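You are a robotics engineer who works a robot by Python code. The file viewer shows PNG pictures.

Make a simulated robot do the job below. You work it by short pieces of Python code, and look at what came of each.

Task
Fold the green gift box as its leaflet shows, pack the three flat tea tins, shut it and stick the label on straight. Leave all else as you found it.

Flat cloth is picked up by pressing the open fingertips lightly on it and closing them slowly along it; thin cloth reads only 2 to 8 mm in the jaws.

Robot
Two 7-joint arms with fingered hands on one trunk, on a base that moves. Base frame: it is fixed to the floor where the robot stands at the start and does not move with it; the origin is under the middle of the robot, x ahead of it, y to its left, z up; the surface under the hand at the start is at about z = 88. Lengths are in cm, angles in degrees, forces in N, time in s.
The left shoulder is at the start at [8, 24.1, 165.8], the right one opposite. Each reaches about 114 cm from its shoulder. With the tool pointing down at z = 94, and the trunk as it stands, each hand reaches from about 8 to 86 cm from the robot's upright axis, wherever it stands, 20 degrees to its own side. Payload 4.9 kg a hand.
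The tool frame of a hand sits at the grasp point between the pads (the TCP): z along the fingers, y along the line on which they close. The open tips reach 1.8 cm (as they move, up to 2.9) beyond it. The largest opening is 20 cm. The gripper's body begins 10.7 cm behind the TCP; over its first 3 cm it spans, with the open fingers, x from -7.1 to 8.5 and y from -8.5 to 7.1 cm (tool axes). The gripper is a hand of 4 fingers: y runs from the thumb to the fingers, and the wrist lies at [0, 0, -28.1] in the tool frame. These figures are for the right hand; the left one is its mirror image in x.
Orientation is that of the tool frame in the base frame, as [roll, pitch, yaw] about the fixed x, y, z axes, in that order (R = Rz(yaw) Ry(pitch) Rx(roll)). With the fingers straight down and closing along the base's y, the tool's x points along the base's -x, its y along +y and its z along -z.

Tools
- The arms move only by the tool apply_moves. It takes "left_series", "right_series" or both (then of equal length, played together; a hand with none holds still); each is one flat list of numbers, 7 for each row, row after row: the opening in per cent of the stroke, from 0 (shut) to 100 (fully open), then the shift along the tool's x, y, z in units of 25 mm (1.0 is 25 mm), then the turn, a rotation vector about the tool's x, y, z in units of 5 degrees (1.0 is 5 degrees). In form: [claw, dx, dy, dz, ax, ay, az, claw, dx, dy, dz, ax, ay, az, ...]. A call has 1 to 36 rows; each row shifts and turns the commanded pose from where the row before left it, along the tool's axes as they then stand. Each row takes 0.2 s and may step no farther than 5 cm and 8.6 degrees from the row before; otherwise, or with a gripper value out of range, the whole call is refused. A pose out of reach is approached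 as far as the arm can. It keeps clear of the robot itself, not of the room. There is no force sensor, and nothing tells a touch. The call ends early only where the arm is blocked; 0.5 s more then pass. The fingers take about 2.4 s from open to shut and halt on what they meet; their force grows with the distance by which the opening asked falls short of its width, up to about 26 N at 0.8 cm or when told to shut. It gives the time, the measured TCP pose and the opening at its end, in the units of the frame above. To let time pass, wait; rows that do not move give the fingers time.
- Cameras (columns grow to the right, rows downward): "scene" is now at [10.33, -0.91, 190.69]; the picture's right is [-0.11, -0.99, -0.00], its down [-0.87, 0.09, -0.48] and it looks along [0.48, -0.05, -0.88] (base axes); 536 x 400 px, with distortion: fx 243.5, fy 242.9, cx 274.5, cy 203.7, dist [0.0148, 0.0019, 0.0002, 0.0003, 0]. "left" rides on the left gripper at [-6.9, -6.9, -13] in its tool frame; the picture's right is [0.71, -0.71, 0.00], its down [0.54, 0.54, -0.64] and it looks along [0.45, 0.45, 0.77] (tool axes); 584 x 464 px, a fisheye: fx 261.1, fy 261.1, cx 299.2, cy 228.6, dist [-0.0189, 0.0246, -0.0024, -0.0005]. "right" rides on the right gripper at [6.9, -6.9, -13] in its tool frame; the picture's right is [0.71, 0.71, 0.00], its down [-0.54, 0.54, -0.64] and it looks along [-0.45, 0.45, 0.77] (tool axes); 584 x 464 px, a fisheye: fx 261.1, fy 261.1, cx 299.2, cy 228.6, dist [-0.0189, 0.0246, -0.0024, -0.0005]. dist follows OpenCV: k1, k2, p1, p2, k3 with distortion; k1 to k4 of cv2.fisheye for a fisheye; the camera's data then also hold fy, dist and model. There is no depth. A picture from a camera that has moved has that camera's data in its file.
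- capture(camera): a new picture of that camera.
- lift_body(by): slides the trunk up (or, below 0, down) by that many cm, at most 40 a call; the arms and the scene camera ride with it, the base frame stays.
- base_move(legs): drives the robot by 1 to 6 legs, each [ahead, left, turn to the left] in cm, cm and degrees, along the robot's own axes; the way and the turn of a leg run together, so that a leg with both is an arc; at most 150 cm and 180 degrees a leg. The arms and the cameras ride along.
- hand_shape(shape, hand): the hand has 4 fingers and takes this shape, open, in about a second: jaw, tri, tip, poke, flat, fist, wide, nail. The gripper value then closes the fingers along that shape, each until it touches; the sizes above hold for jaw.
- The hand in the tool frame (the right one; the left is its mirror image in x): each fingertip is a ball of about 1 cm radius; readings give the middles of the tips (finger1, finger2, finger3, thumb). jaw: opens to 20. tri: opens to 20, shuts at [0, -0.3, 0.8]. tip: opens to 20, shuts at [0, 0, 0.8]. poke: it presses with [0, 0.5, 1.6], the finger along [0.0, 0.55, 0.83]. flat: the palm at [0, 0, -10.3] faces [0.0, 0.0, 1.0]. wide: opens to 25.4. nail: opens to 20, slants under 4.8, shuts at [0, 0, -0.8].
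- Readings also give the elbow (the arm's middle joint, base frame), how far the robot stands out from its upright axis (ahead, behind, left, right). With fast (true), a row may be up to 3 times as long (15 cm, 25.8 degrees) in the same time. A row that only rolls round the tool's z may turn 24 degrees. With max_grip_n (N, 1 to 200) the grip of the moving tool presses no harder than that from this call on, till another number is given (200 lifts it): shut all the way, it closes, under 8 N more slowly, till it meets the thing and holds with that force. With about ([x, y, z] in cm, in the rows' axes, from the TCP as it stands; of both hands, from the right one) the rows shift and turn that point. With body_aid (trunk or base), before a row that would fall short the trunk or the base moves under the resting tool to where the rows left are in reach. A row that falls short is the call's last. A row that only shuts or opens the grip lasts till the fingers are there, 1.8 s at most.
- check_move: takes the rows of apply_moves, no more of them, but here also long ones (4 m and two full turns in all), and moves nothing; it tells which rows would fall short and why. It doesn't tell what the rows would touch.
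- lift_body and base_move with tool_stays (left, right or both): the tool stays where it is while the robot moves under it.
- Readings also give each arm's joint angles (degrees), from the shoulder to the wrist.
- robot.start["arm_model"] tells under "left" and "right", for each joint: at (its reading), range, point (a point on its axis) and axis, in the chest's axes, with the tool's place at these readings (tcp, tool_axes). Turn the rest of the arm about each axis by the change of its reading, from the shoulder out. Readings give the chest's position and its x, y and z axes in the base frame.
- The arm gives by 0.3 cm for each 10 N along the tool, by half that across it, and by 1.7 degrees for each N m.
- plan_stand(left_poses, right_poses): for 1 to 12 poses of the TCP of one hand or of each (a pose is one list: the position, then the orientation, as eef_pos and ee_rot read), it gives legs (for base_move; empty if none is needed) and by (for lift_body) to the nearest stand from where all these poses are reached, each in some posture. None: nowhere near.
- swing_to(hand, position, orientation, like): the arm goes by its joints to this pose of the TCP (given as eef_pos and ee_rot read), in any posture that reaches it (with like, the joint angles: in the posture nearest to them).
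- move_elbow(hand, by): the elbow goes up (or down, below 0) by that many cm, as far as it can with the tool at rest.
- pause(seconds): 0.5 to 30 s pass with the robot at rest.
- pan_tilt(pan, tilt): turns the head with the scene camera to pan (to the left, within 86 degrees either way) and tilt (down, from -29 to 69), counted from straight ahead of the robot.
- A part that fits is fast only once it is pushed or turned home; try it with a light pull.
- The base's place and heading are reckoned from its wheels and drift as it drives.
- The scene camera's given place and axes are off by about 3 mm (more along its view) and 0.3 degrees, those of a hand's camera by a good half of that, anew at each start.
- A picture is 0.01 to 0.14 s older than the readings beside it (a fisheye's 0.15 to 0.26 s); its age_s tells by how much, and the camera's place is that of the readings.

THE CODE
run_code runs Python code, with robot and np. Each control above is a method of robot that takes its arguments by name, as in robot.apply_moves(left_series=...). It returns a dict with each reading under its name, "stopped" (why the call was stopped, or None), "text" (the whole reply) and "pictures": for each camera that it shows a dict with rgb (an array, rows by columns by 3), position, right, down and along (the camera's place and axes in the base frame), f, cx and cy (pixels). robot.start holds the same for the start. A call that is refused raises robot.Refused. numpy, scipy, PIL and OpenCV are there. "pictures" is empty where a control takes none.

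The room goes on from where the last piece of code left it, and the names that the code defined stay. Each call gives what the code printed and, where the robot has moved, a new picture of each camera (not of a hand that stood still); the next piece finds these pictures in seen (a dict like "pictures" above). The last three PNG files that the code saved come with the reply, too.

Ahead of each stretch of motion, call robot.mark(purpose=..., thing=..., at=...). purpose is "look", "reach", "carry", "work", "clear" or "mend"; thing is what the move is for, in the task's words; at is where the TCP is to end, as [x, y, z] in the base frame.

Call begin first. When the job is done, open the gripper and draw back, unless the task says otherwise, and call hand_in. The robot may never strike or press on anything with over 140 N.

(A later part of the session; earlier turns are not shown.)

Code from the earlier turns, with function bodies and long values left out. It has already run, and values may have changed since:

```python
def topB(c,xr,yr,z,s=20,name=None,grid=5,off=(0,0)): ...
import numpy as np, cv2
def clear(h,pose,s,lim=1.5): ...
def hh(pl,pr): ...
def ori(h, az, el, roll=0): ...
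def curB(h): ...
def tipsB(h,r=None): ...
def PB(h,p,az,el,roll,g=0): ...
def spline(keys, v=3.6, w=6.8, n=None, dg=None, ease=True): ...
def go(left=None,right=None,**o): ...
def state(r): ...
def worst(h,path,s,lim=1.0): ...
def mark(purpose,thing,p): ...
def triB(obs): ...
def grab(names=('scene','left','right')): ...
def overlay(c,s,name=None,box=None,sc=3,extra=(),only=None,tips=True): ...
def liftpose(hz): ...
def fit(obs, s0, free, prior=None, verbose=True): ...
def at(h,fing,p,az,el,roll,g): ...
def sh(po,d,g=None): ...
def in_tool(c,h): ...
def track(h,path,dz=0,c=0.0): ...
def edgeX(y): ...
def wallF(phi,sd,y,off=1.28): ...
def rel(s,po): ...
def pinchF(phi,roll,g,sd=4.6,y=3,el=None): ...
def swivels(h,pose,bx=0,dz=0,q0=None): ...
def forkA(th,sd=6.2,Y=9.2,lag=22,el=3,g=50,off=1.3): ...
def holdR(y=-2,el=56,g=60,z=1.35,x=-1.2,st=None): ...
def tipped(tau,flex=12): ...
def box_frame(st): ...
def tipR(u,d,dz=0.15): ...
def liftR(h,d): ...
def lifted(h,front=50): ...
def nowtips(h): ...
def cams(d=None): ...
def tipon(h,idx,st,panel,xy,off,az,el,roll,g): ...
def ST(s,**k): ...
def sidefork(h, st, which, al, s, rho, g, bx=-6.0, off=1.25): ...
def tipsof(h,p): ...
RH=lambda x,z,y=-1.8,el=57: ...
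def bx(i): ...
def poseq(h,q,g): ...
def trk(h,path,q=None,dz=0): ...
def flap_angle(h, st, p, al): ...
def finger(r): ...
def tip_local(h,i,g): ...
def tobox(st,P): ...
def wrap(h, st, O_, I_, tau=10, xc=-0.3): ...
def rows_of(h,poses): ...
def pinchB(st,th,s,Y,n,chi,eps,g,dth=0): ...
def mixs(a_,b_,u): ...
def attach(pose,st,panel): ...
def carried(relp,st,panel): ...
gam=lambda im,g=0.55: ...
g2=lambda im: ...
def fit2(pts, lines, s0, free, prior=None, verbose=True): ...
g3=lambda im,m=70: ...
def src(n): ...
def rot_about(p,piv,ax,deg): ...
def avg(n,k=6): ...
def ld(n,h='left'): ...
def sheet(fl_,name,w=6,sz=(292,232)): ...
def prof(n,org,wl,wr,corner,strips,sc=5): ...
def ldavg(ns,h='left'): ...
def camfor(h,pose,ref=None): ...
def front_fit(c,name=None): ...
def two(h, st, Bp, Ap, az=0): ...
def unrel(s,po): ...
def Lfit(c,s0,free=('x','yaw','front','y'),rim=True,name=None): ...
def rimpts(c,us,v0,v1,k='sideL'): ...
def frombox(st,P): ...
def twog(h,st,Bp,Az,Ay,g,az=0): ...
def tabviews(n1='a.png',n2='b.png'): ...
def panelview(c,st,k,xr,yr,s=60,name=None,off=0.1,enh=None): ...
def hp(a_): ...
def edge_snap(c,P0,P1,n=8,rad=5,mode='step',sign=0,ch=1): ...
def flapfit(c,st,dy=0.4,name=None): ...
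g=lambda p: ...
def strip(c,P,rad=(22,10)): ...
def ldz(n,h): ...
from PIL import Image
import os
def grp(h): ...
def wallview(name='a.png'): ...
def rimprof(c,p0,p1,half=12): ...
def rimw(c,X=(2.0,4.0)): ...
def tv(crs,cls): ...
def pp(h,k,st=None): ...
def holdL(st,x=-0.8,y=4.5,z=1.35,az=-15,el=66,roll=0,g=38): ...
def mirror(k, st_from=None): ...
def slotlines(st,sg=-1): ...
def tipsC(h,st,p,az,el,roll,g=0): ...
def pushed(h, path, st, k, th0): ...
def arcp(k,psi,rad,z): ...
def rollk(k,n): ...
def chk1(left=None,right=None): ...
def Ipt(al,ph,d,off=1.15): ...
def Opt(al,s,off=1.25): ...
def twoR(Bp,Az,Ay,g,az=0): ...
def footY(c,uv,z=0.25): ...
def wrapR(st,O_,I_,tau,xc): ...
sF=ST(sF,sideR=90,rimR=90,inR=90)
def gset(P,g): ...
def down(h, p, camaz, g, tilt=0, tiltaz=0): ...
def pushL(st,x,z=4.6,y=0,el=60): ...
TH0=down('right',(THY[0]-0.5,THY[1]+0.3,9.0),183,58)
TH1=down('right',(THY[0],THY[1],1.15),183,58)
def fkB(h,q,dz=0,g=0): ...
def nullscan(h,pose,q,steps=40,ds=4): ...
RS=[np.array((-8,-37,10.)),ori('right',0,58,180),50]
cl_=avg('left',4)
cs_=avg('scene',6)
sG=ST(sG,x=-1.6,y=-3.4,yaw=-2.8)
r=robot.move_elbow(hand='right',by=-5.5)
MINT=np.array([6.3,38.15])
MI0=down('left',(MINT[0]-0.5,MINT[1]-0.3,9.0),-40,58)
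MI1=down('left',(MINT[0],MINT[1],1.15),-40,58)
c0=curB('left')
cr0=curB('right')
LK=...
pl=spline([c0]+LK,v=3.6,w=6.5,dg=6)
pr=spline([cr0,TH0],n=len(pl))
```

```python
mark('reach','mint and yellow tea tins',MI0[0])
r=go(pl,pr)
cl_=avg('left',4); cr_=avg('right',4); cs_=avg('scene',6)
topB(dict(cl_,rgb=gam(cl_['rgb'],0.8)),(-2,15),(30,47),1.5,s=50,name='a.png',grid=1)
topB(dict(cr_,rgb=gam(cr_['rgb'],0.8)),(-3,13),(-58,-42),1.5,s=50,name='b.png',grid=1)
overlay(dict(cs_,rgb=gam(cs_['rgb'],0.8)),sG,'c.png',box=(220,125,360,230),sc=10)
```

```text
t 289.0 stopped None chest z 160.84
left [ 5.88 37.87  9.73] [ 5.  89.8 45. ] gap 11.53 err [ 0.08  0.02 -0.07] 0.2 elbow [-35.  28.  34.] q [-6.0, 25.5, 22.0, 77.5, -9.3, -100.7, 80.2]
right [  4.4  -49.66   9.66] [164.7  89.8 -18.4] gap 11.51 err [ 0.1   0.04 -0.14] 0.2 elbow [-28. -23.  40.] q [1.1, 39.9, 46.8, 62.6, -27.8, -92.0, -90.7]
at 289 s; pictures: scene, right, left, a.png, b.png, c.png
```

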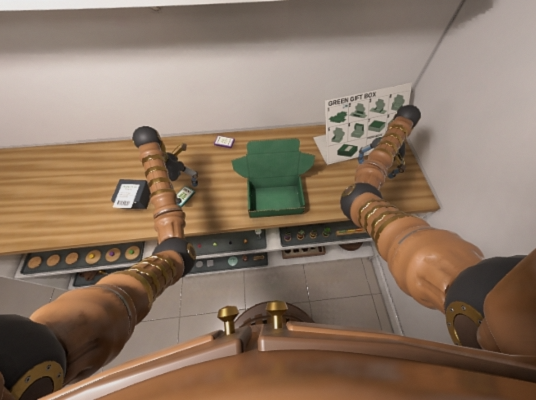

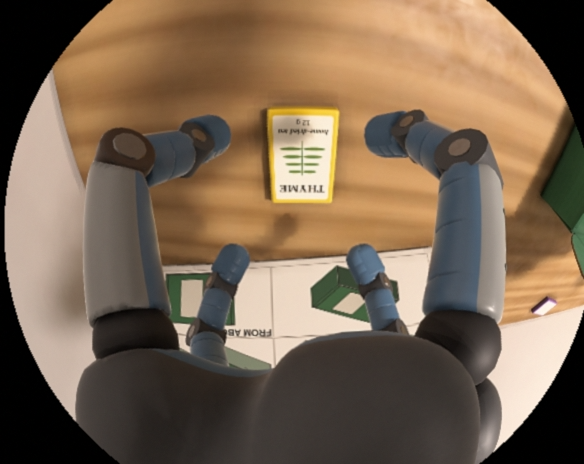

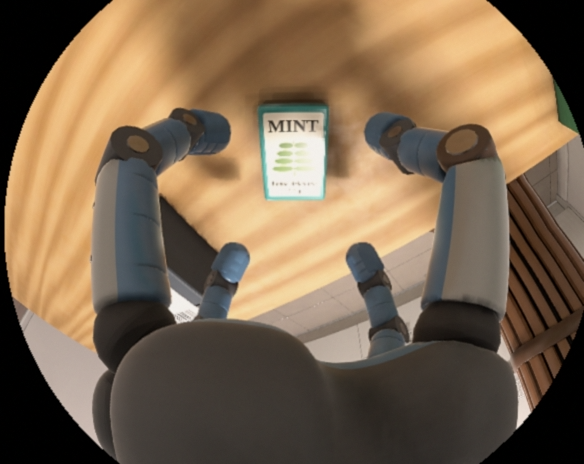

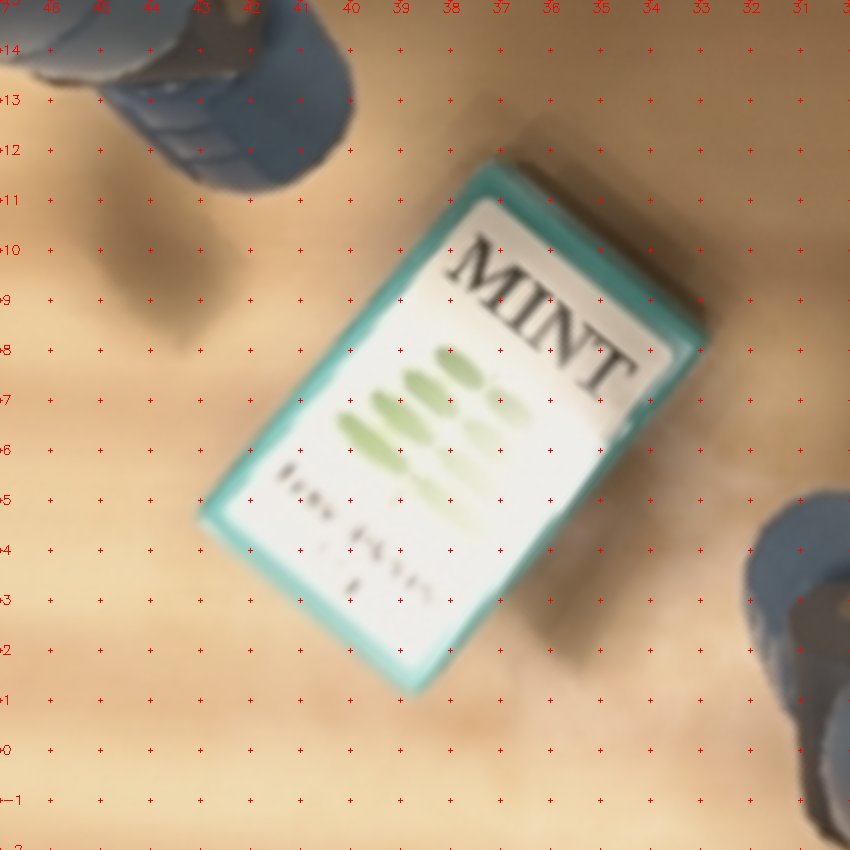

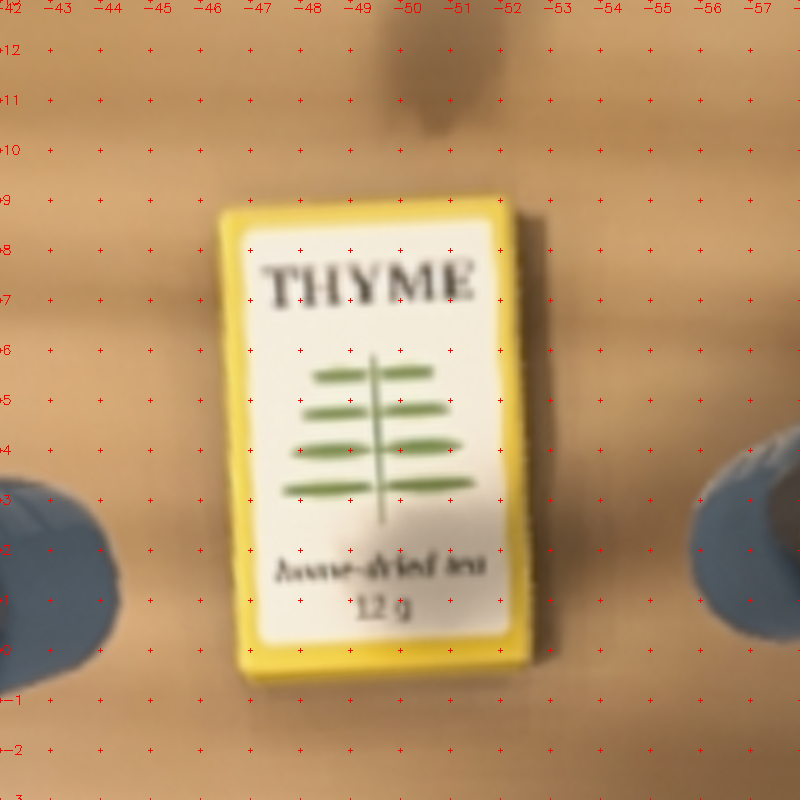

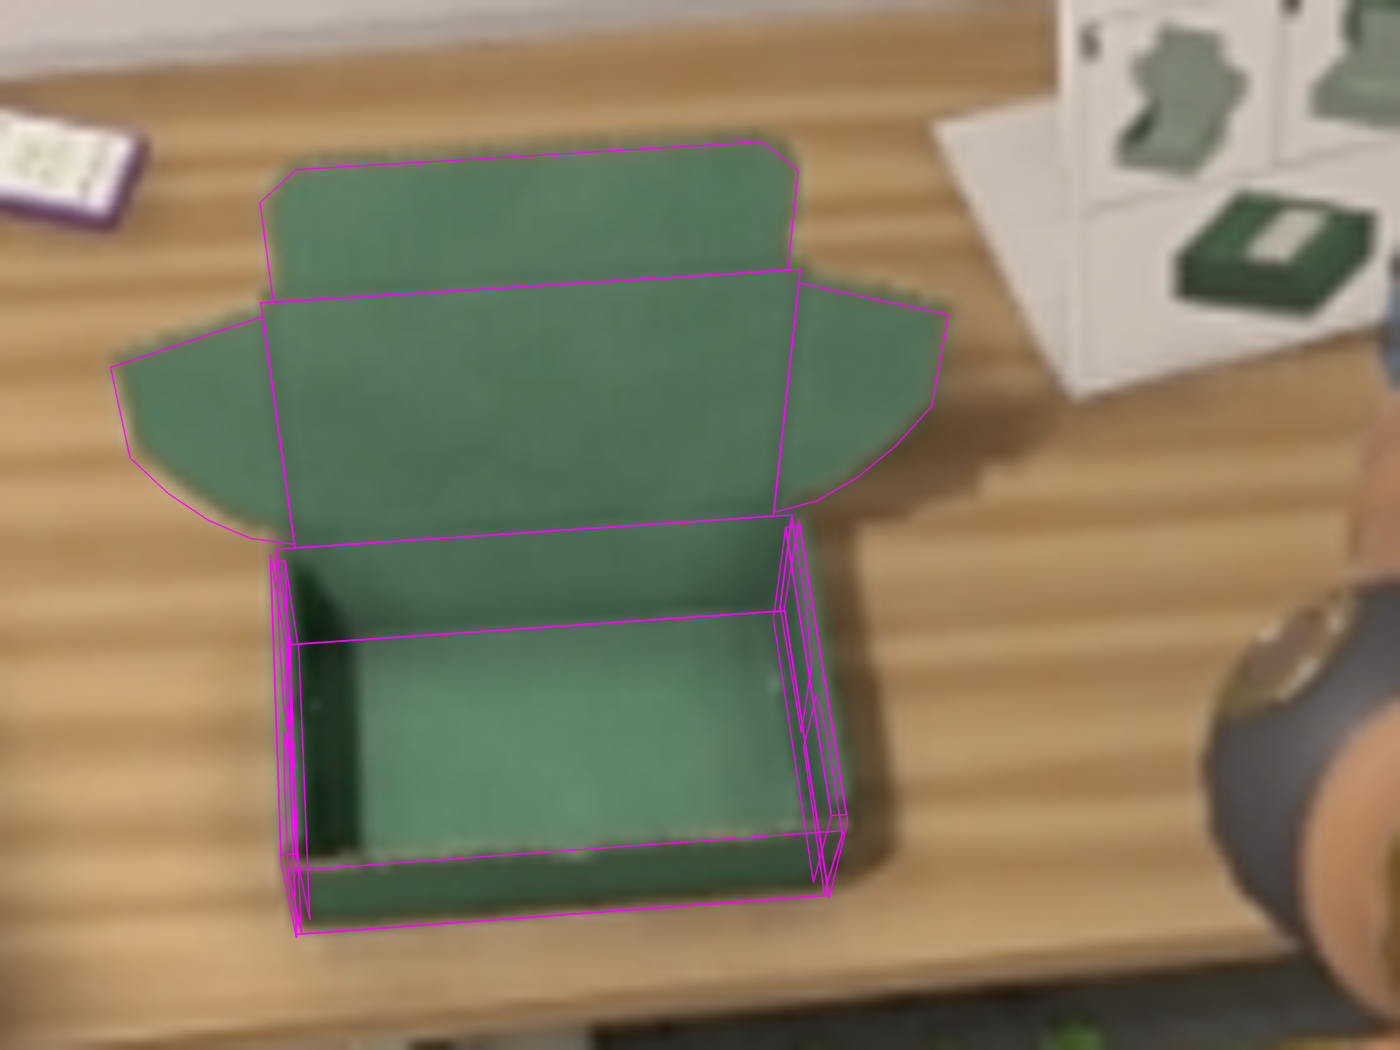

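```python
MINT=np.array([6.15,38.2]); THY=np.array([4.3,-49.5])
MI1=down('left',(MINT[0]-0.05,MINT[1],1.17),-39.7,58); TH1=down('right',(THY[0]-0.08,THY[1]-0.03,1.22),182.5,58)
pl=spline([curB('left'),MI1],v=2.0); pr=spline([curB('right'),TH1],n=len(pl))
mark('reach','mint and yellow tea tins',MI1[0])
r=go(pl,pr); print(tipsB('left').tolist(),tipsB('right').tolist())
cl_=avg('left',3); cr_=avg('right',3)
Image.fromarray(np.hstack([cv2.resize(gam(c['rgb'],0.7)[60:340,130:470],None,fx=2.6,fy=2.6,interpolation=cv2.INTER_CUBIC) for c in(cl_,cr_)])).save('a.png')
```

```text
t 290.3 stopped None chest z 160.84
left [ 6.17 38.18  2.01] [ 5.  89.9 45. ] gap 11.53 err [ 0.07 -0.02  0.04] 0.3 elbow [-35.  29.  34.] q [-4.6, 26.1, 22.3, 65.9, -9.5, -89.9, 80.5]
right [  4.3  -49.45   2.  ] [164.2  89.8 -18.4] gap 11.5 err [ 0.08  0.08 -0.02] 0.2 elbow [-28. -25.  41.] q [4.3, 40.3, 47.7, 50.0, -28.9, -81.0, -88.1]
[[12.96, 38.78, 1.17], [5.48, 44.82, 1.21], [-0.58, 37.55, 1.28], [6.76, 31.37, 1.1]] [[-0.57, -44.91, 1.16], [8.83, -44.49, 1.21], [9.22, -54.05, 1.15], [-0.24, -54.38, 1.19]]
at 290 s; pictures: scene, right, left, a.png
```

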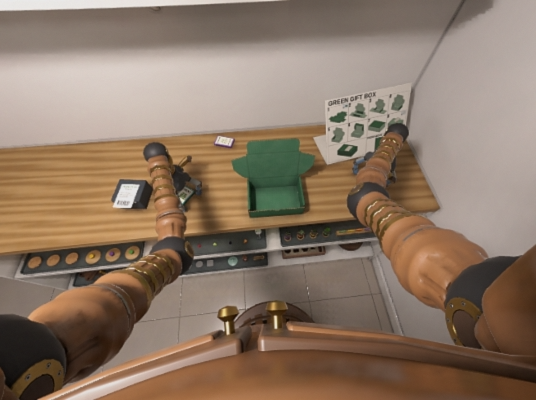

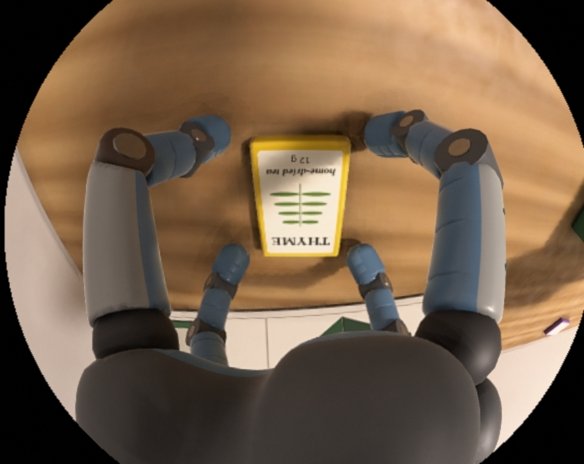

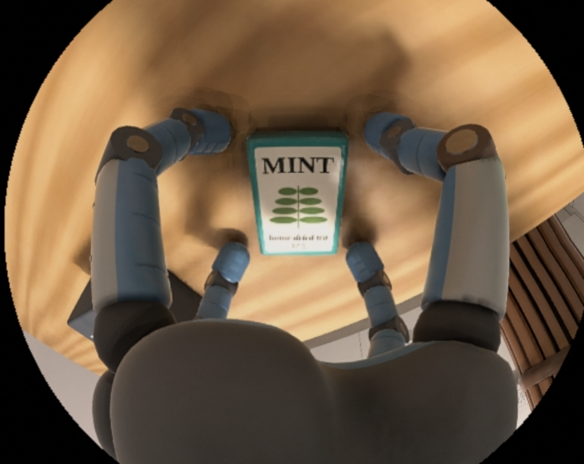

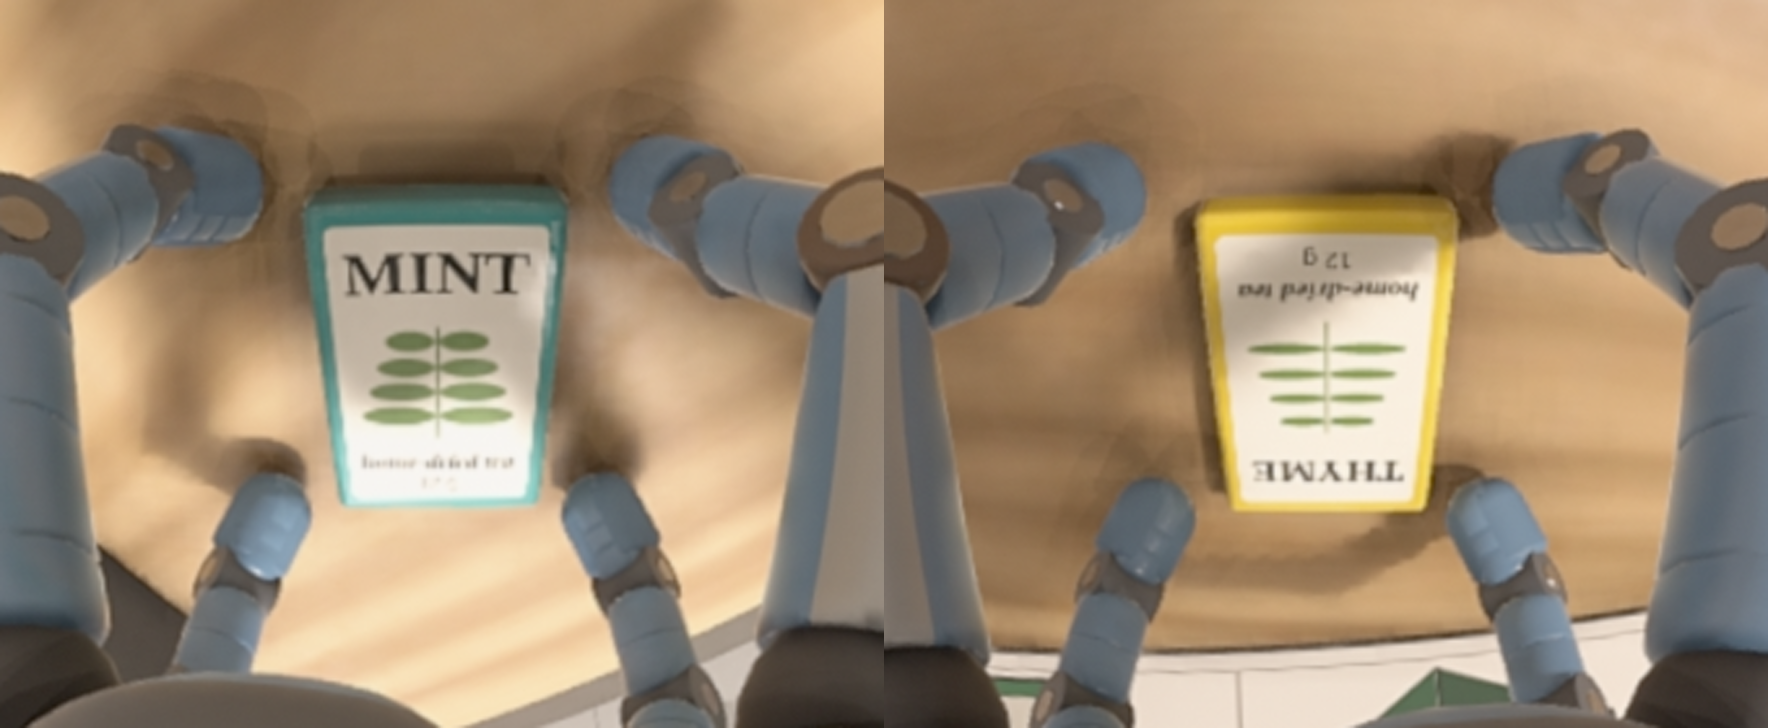

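```python
crT1=cr_; clM1=cl_
r=go([sh(MI1,(0,0,0),0)],[sh(TH1,(0,0,0),0)],max_grip_n=12)
print(tipsB('left').tolist(),tipsB('right').tolist())
cl_=avg('left',3); cr_=avg('right',3)
Image.fromarray(np.hstack([cv2.resize(gam(c['rgb'],0.7)[60:340,130:470],None,fx=2.6,fy=2.6,interpolation=cv2.INTER_CUBIC) for c in(cl_,cr_)])).save('a.png')
```

```text
t 291.8 stopped None chest z 160.81
left [ 6.19 38.27  2.06] [50.  89.9 90. ] gap 8.6 err [0.09 0.07 0.09] 0.3 elbow [-35.  29.  34.] q [-4.6, 26.0, 22.3, 65.9, -9.5, -89.9, 80.5]
right [  4.3  -49.43   2.01] [137.6  89.9 -45. ] gap 9.0 err [ 0.08  0.1  -0.01] 0.1 elbow [-28. -25.  40.] q [4.3, 40.2, 47.7, 50.1, -28.8, -81.0, -88.1]
[[11.66, 38.94, 1.22], [5.93, 43.57, 1.27], [0.93, 37.71, 1.24], [6.59, 33.08, 1.25]] [[0.26, -45.53, 1.25], [7.99, -45.42, 1.17], [8.36, -53.18, 1.18], [0.62, -53.57, 1.28]]
at 292 s; pictures: scene, right, left, a.png
```

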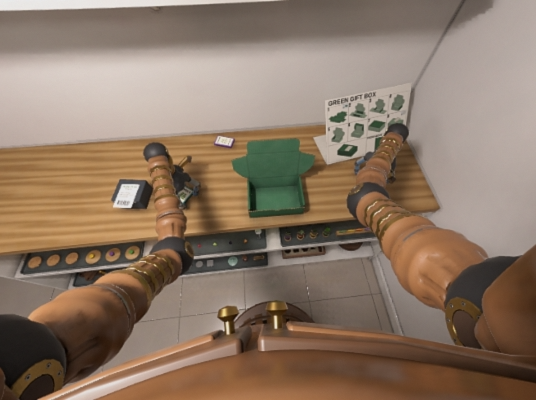

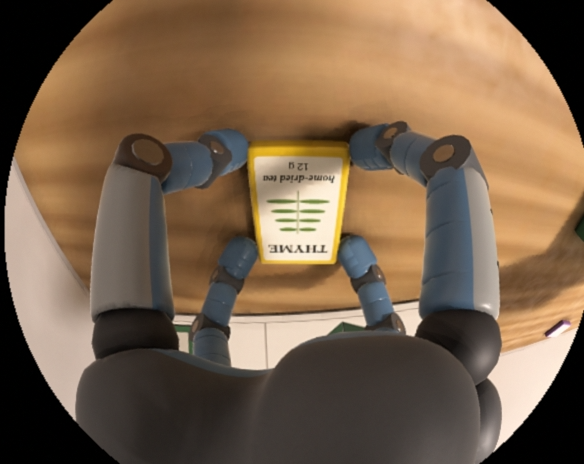

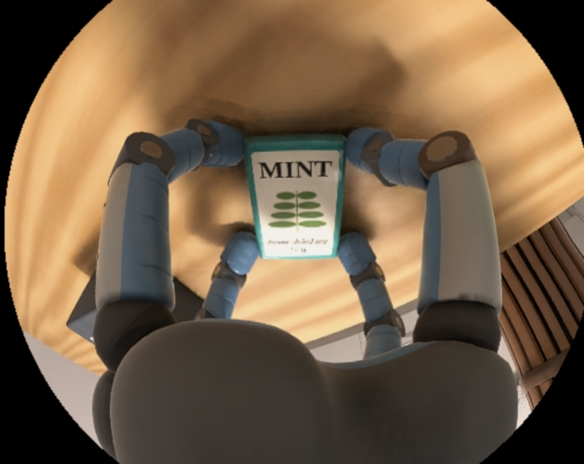

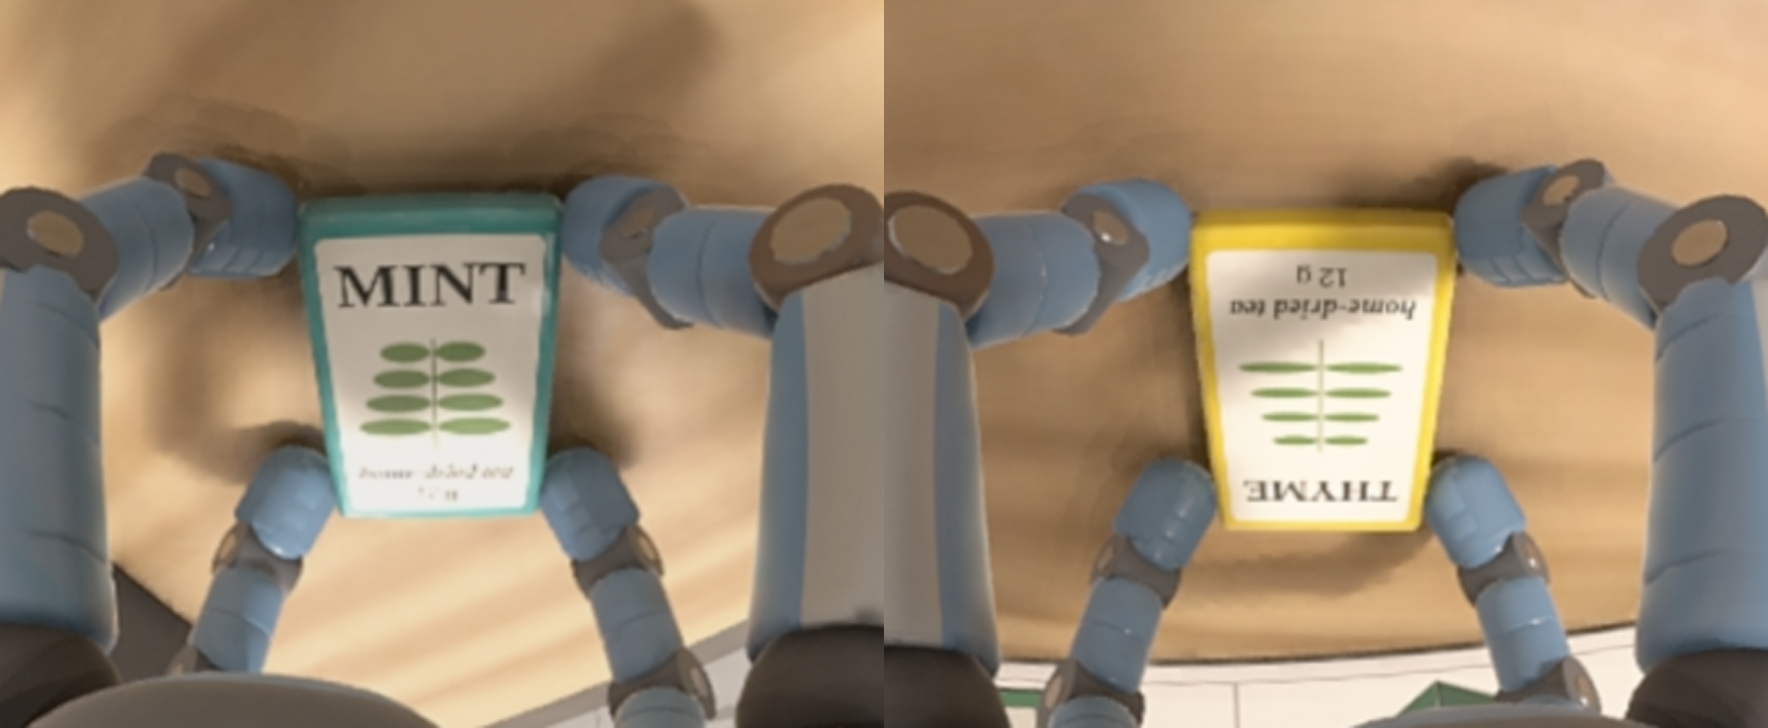

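```python
GL1=sh(MI1,(0,0,0),0); GR1=sh(TH1,(0,0,0),0)
mark('carry','yellow and mint tea tins',frombox(sG,(0,0,2.2)))
pl=[sh(GL1,(0,0,z_)) for z_ in(0.6,1.6,3.0)]; pr=[sh(GR1,(0,0,z_)) for z_ in(0.6,1.6,3.0)]
r=go(pl,pr)
cl_=avg('left',3); cr_=avg('right',3)
Image.fromarray(np.hstack([cv2.resize(gam(c['rgb'],0.7)[60:340,130:470],None,fx=2.6,fy=2.6,interpolation=cv2.INTER_CUBIC) for c in(cl_,cr_)])).save('a.png')
def inbox(h,st,x,y,z,camaz,g=0): return rel(st,down(h,(x,y,z),camaz,g))
RP=inbox('right',sG,0,0,1.44,90); LP=inbox('left',sG,0,0,2.9,-90)
RK=[down('right',(2.0,-46,9.5),172,0),down('right',(-3,-28,12.0),130,0),inbox('right',sG,-0.6,-5,11.5,94),inbox('right',sG,-0.1,0,7.5,90),RP]
LK=[down('left',(5,37,9),-46,0),down('left',(-2,27,12),-85,0)]
pr=spline([curB('right')]+RK,v=3.6,w=7); pl=spline([curB('left')]+LK,n=len(pr))
print(len(pr),chk1(pl,pr),worst('right',gset(pr,46),sG,1.5),min(hh(p,q_) for p,q_ in zip(gset(pl,46),gset(pr,46))))
```

```text
t 293.6 stopped None chest z 160.81
left [ 6.11 38.4   4.85] [ 5.  89.8 45. ] gap 8.01 err [ 0.01  0.2  -0.12] 0.4 elbow [-35.  28.  34.] q [-5.0, 25.7, 22.2, 70.6, -9.3, -94.1, 80.1]
right [  4.17 -49.56   5.12] [164.2  89.8 -18.4] gap 8.41 err [-0.05 -0.03  0.1 ] 0.2 elbow [-28. -24.  40.] q [2.6, 39.7, 47.4, 55.8, -28.1, -85.9, -89.0]
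20 every row is in reach {'dustR': (1.21, 19, 11), 'lid': (0.91, 5, 19), 'base': (0.26, 27, 19), 'front': (0.97, 33, 19), 'back': (0.91, 5, 19), 'table': (0.44, 27, 19)} 10.1
at 294 s; pictures: scene, right, left, a.png
```

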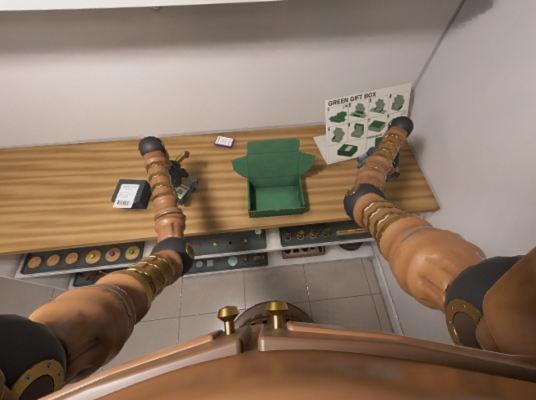

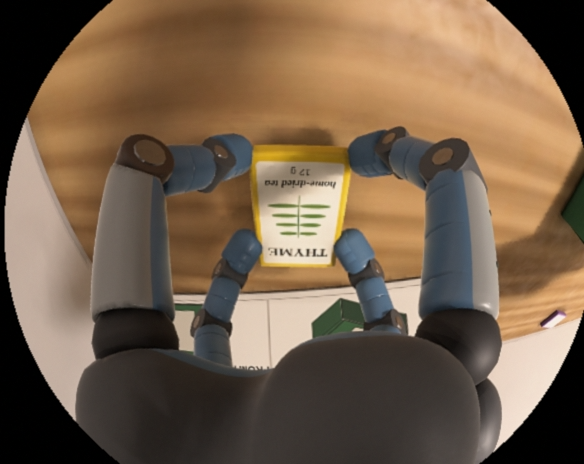

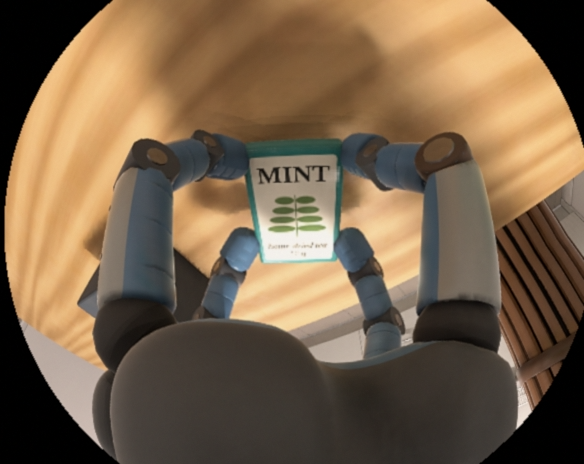

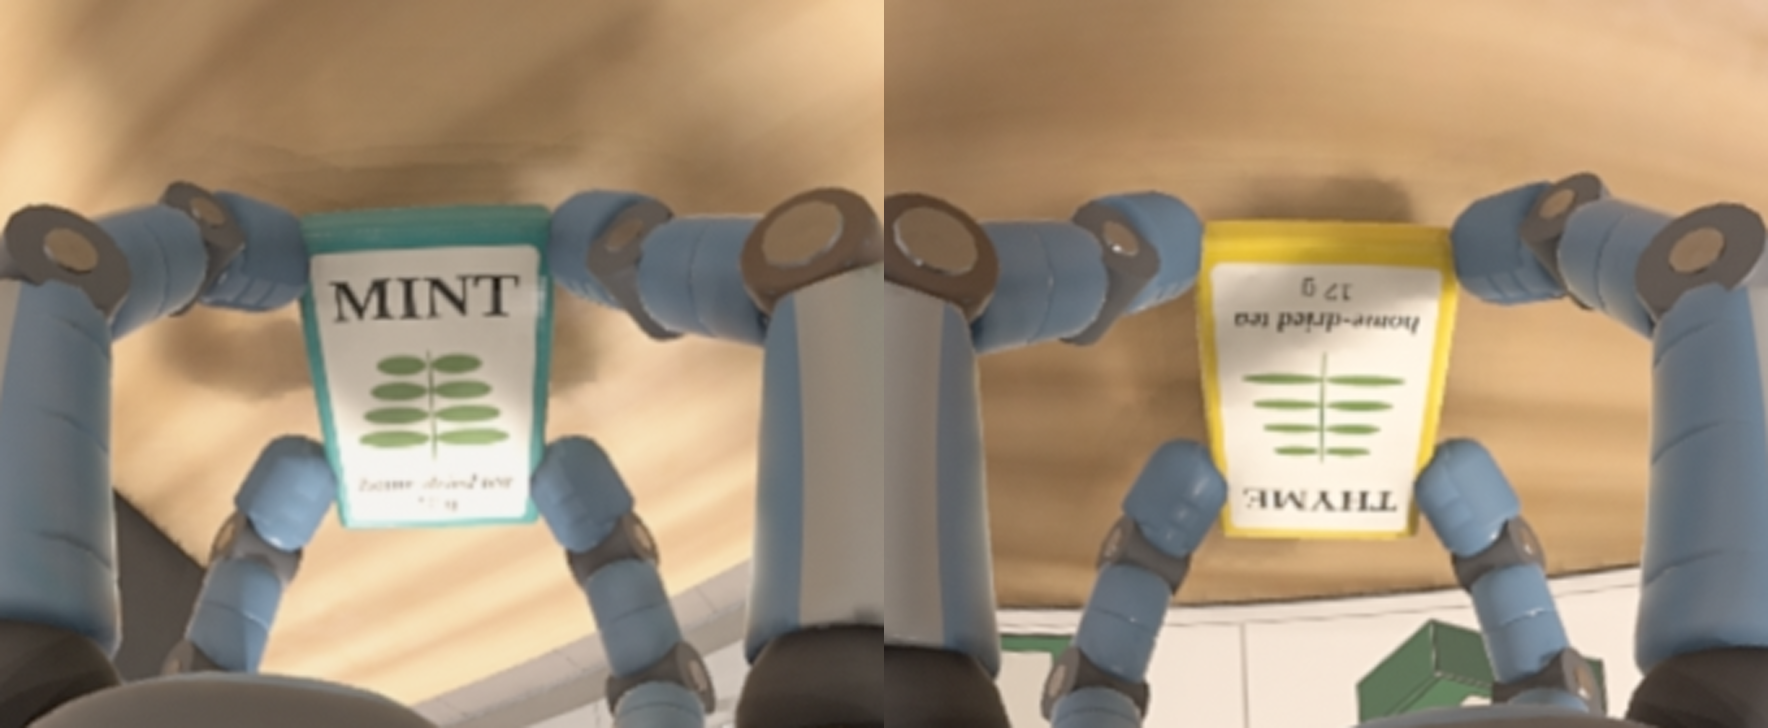

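```python
RP=inbox('right',sG,0,0.3,1.45,90)
RK=[down('right',(1.5,-46,9.5),172,0),down('right',(-3.6,-28,12.0),130,0),inbox('right',sG,-0.9,-5,11.5,94),inbox('right',sG,-0.1,0.2,7.5,90),sh(RP,(0,0,1.2))]
pr=spline([curB('right')]+RK,v=3.6,w=7)+[sh(RP,(0,0,0.45)),RP]; pl=spline([curB('left')]+LK,n=len(pr))
print(chk1(pl,pr),worst('right',gset(pr,46),sG,1.5))
r=go(pl,pr)
cl_=avg('left',3); cr_=avg('right',3)
overlay(dict(cr_,rgb=gam(cr_['rgb'],0.55)),sG,'a.png',sc=2); print(tobox(sG,tipsB('right')).round(2).tolist())
```

```text
every row is in reach {'lid': (0.91, 5, 21), 'base': (0.27, 27, 21), 'front': (0.97, 33, 21), 'back': (0.91, 5, 21), 'table': (0.45, 27, 21)}
t 299.2 stopped None chest z 160.79
left [-2.16 26.86 12.64] [-2.9 89.5 81.9] gap 8.01 err [-0.16 -0.14 -0.16] 0.5 elbow [-43.  27.  30.] q [-11.5, 14.2, 12.2, 96.5, -3.2, -109.8, 49.9]
right [-1.54 -3.18  2.24] [-137.9   89.9  135. ] gap 8.37 err [ 0.05 -0.08 -0.01] 0.1 elbow [-43.   3.  37.] q [-62.9, 35.0, 77.9, 77.2, -34.2, -86.2, 36.7]
[[3.89, 3.62, 1.58], [3.57, -2.93, 1.46], [-3.58, -3.0, 1.58], [-3.34, 3.7, 1.47]]
at 299 s; pictures: scene, right, left, a.png
```

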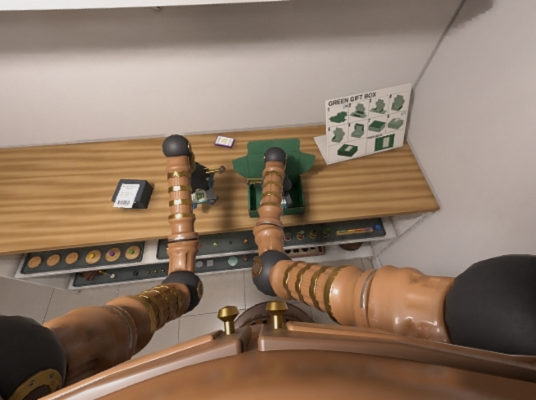

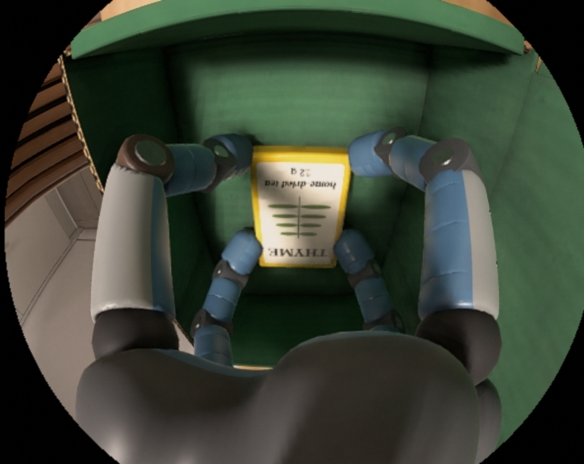

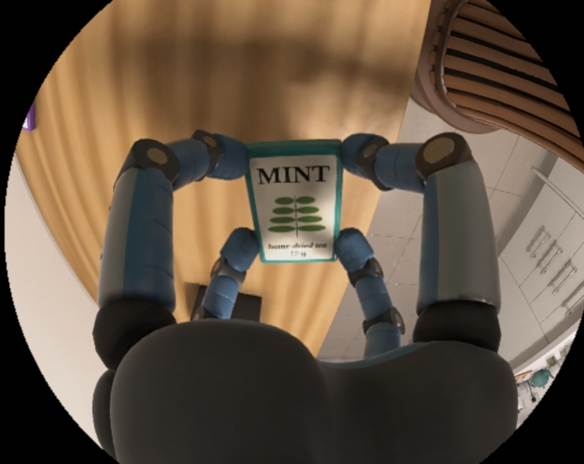

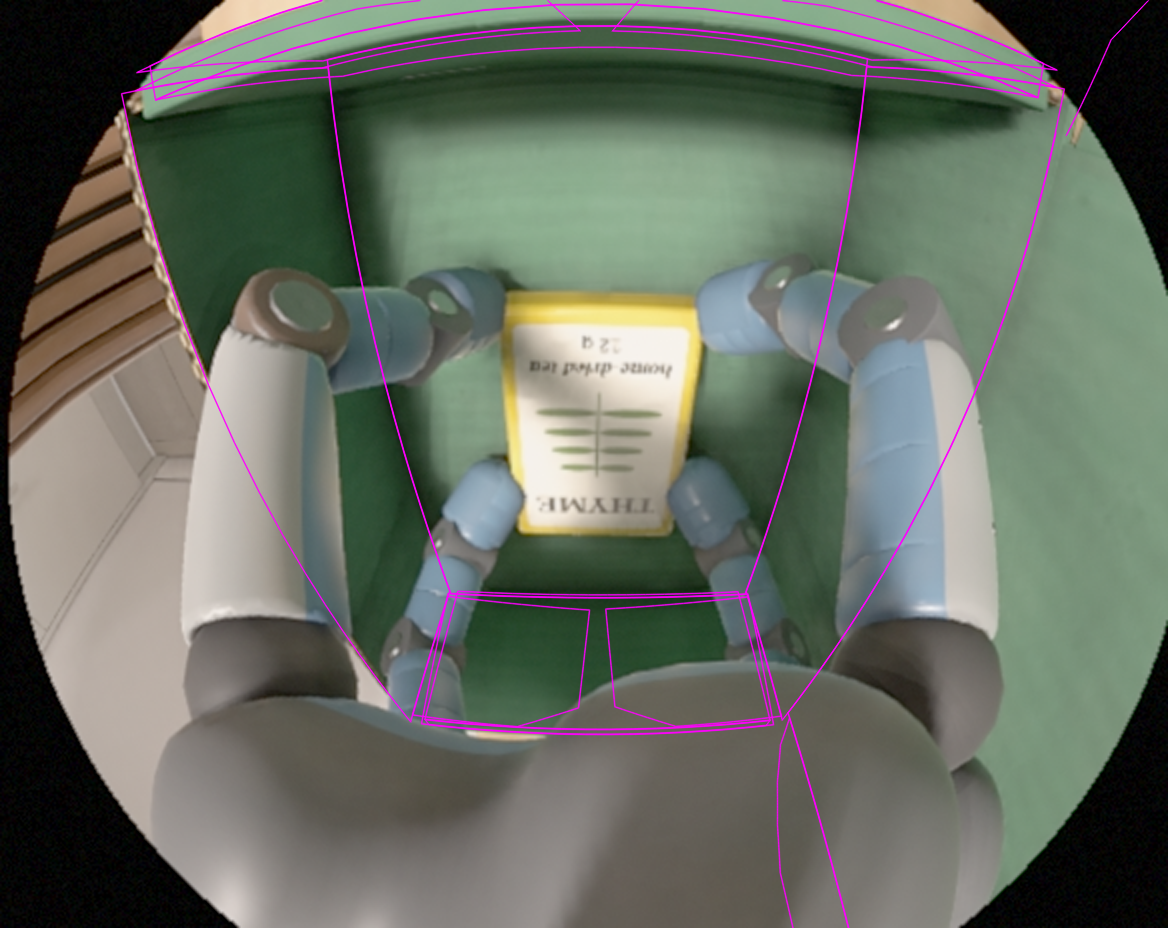

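```python
RO=sh(RP,(0,0,0),54)
mark('clear','yellow tea tin',RO[0])
r=go(None,[RO,RO]); print(tobox(sG,tipsB('right')).round(2).tolist())
cr_=avg('right',4); overlay(dict(cr_,rgb=gam(cr_['rgb'],0.55)),sG,'a.png',sc=2)
# height of the tin's top from the two views at the table
print(triB([(ldz(sorted(int(f[:3]) for f in os.listdir('pics') if f.endswith('right.png'))[-1],'right'),(0,0))]*2) if False else '')
topB(dict(cr_,rgb=gam(cr_['rgb'],0.7)),(-9,6),(-12,5),1.65,s=50,name='b.png',grid=1)
```

```text
t 300.7 stopped None chest z 160.79
left [-2.16 26.87 12.63] [-13.7  89.6  71.6] gap 8.01 err [-0.16 -0.13 -0.17] 0.5 elbow [-43.  27.  30.] q [-11.4, 14.3, 12.1, 96.5, -3.1, -109.8, 49.4]
right [-1.54 -3.16  2.25] [-137.9   89.9  135. ] gap 10.76 err [ 0.04 -0.06  0.  ] 0.1 elbow [-43.   3.  37.] q [-62.9, 35.0, 77.9, 77.2, -34.2, -86.2, 36.7]
[[4.58, 4.74, 1.46], [4.62, -4.1, 1.41], [-4.44, -4.26, 1.46], [-4.49, 4.76, 1.48]]
at 301 s; pictures: scene, right, a.png, b.png
```

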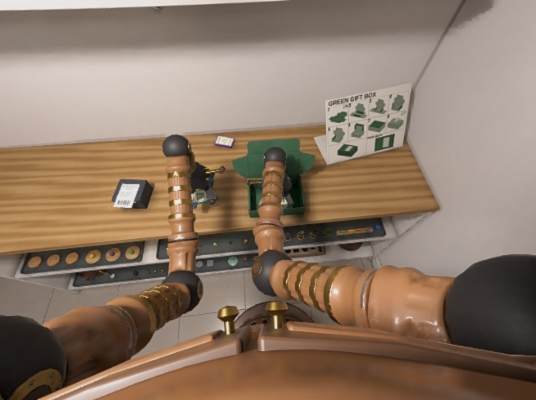

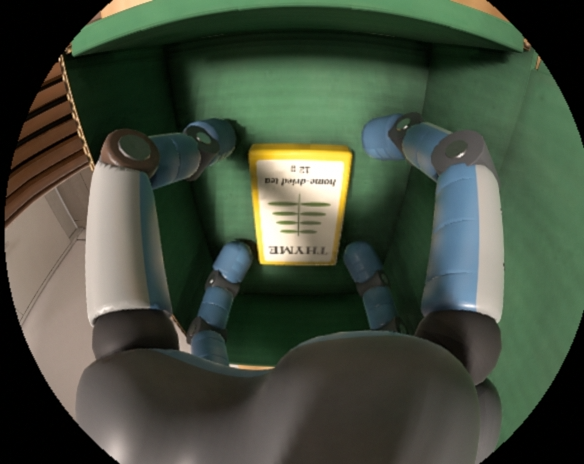

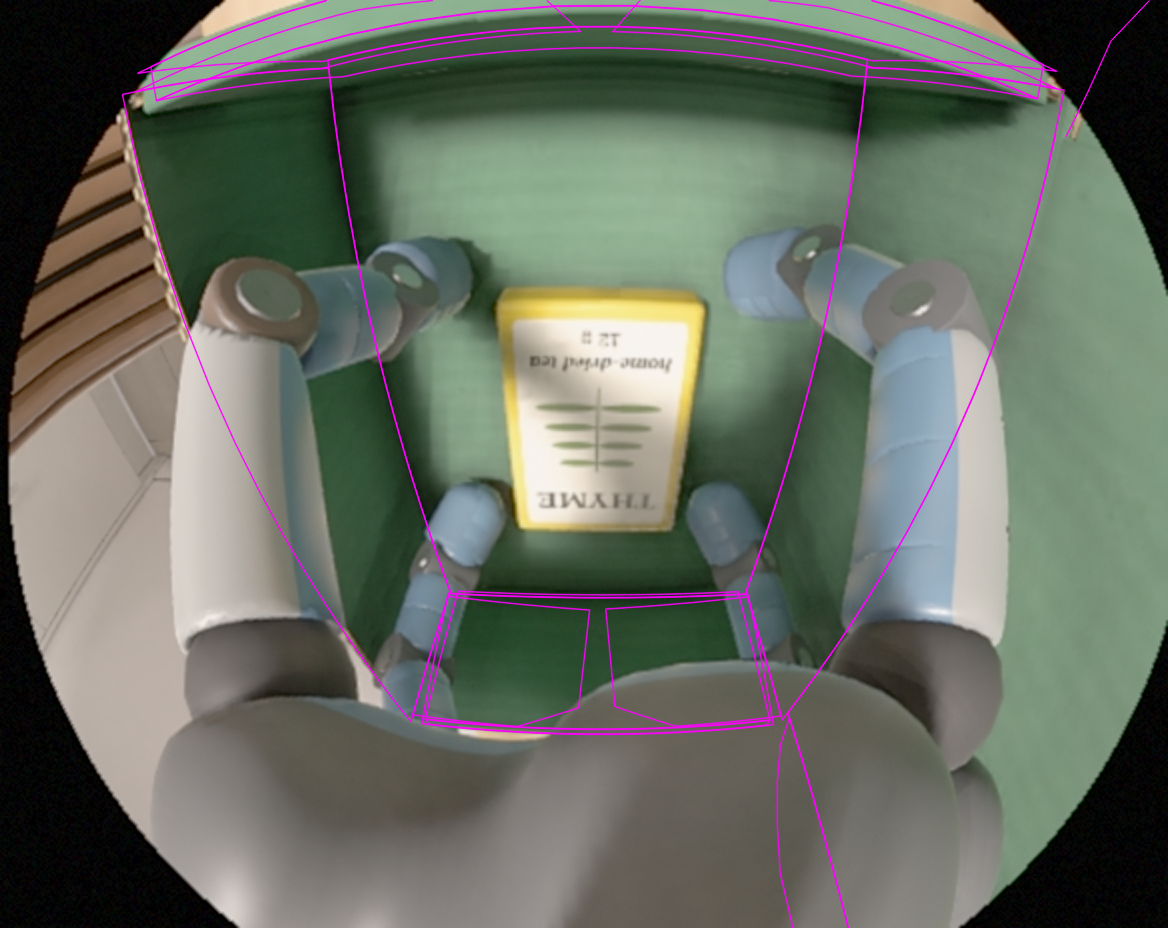

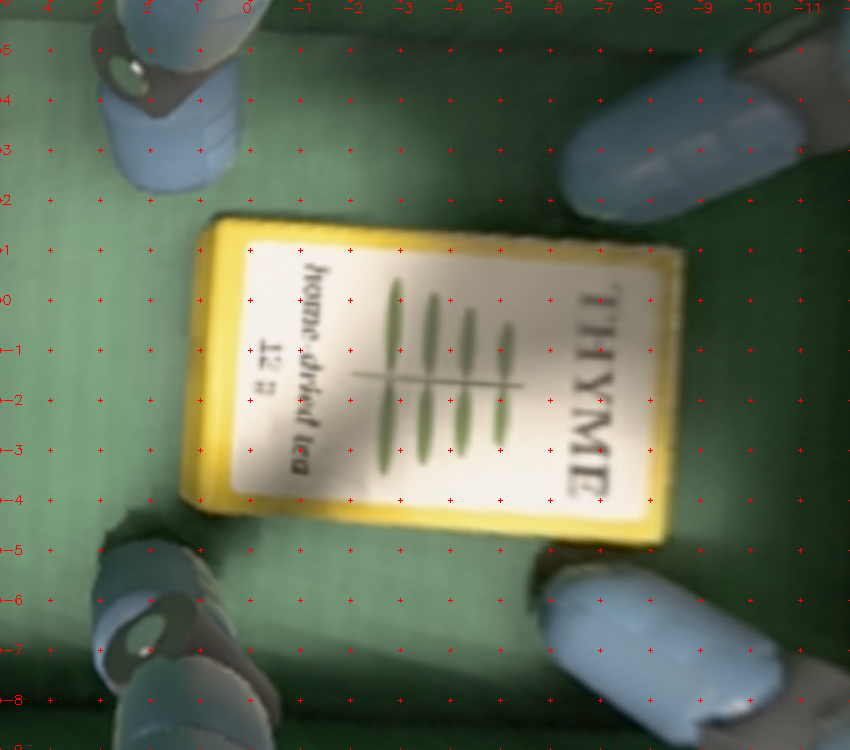

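```python
sG=ST(sG,y=-3.5,x=-1.55)
LP=inbox('left',sG,-0.1,-1.0,1.22+0.22+1.55,-90)
RPARK=PB('right',(-14,-33,16),80,24,-88,10)
RK=[sh(RO,(0,0,5)),sh(RO,(-1.2,-1.5,10.2),52),[np.array([-7,-17,14.5]),ori('right',86,70,-25),36],RPARK]
pr=spline([curB('right')]+RK,v=3.6,w=7.2,dg=8)
LK=[down('left',(-2.6,18,12.2),-89,0),inbox('left',sG,-0.8,4,12.0,-90),inbox('left',sG,-0.2,-0.8,8.5,-90),sh(LP,(0,0,1.2))]
pl=spline([curB('left')]+LK,v=3.2,w=7)+[sh(LP,(0,0,0.45)),LP]
pl=[curB('left')]*(len(pr)-len(pl)+1)+pl; pr=pr+[pr[-1]]*(len(pl)-len(pr))
print(len(pl),chk1(pl,pr),worst('right',pr,sG,1.5),worst('left',gset(pl,45),sG,1.5),[hh(p,q_) for p,q_ in zip(gset(pl,46),pr)])
Q,E,err,mg=trk('right',pr); print(Q[-1].round(0),E[::3].round(0),mg)
```

```text
24 every row is in reach {'front': (1.19, 35, 0), 'back': (1.25, 8, 0), 'lid': (1.07, 5, 0)} {'lid': (1.18, 19, 23), 'front': (1.24, 49, 23), 'back': (1.38, 21, 23)} [10.1, 8.9, 7.9, 8.0, 9.1, 11.6, 15.6, 20.5, 24.6, 25.1, 24.9, 24.5, 24.0, 23.2, 22.4, 21.5, 20.6, 19.9, 18.4, 17.0, 17.0, 17.2, 17.7, 17.7]
[   7.   70.  129.   77.  -73. -115. -131.] [[-42.   3.  37.]
 [-43.   4.  38.]
 [-43.   2.  36.]
 [-41.  -4.  34.]
 [-36.  -2.  38.]
 [-23.  -6.  48.]
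 [-18. -16.  53.]
 [-18. -25.  55.]] 0.0
at 301 s; pictures: scene
```

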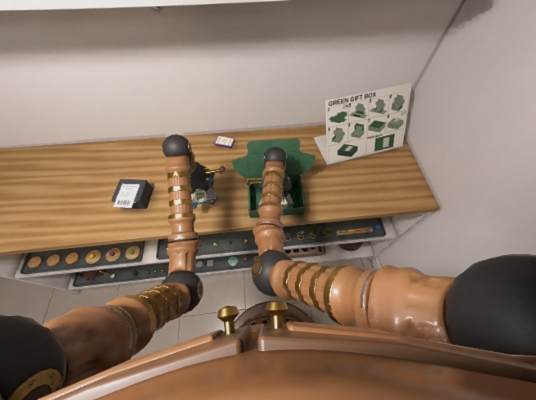

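```python
for ks in ([down('right',(-4,-14,12.5),115,48),down('right',(-10,-30,14),175,25),RPARK],
           [down('right',(-5,-14,12.5),120,48),[np.array([-12,-28,14.]),ori('right',20,72,-160),25],RPARK],
           [down('right',(-5,-14,12.5),120,48),[np.array([-13,-28,14.]),ori('right',10,65,-170),25],PB('right',(-14,-33,16),50,35,-120,10)]):
    pr=spline([curB('right'),sh(RO,(0,0,5)),sh(RO,(-1.2,-1.5,10.2),52)]+ks,v=3.6,w=7.2,dg=8)
    Q,E,err,mg=trk('right',pr); print(len(pr),Q[-1].round(0),E[-1].round(0),round(mg),chk1(None,pr),worst('right',pr[4:],sG,2))
```

```text
33 [   7.   70.  129.   77.  -73. -115. -131.] [-18. -28.  55.] 0 every row is in reach {'dustR': (1.86, 19, 5)}
34 [ -93.  -24.  116.   77.   86. -105.  -52.] [-54. -38.  33.] 8 every row is in reach {}
31 [-56. -32.  71. 103.  82. -69. -57.] [-69. -39.  34.] 8 every row is in reach {}
at 301 s; pictures: scene
```

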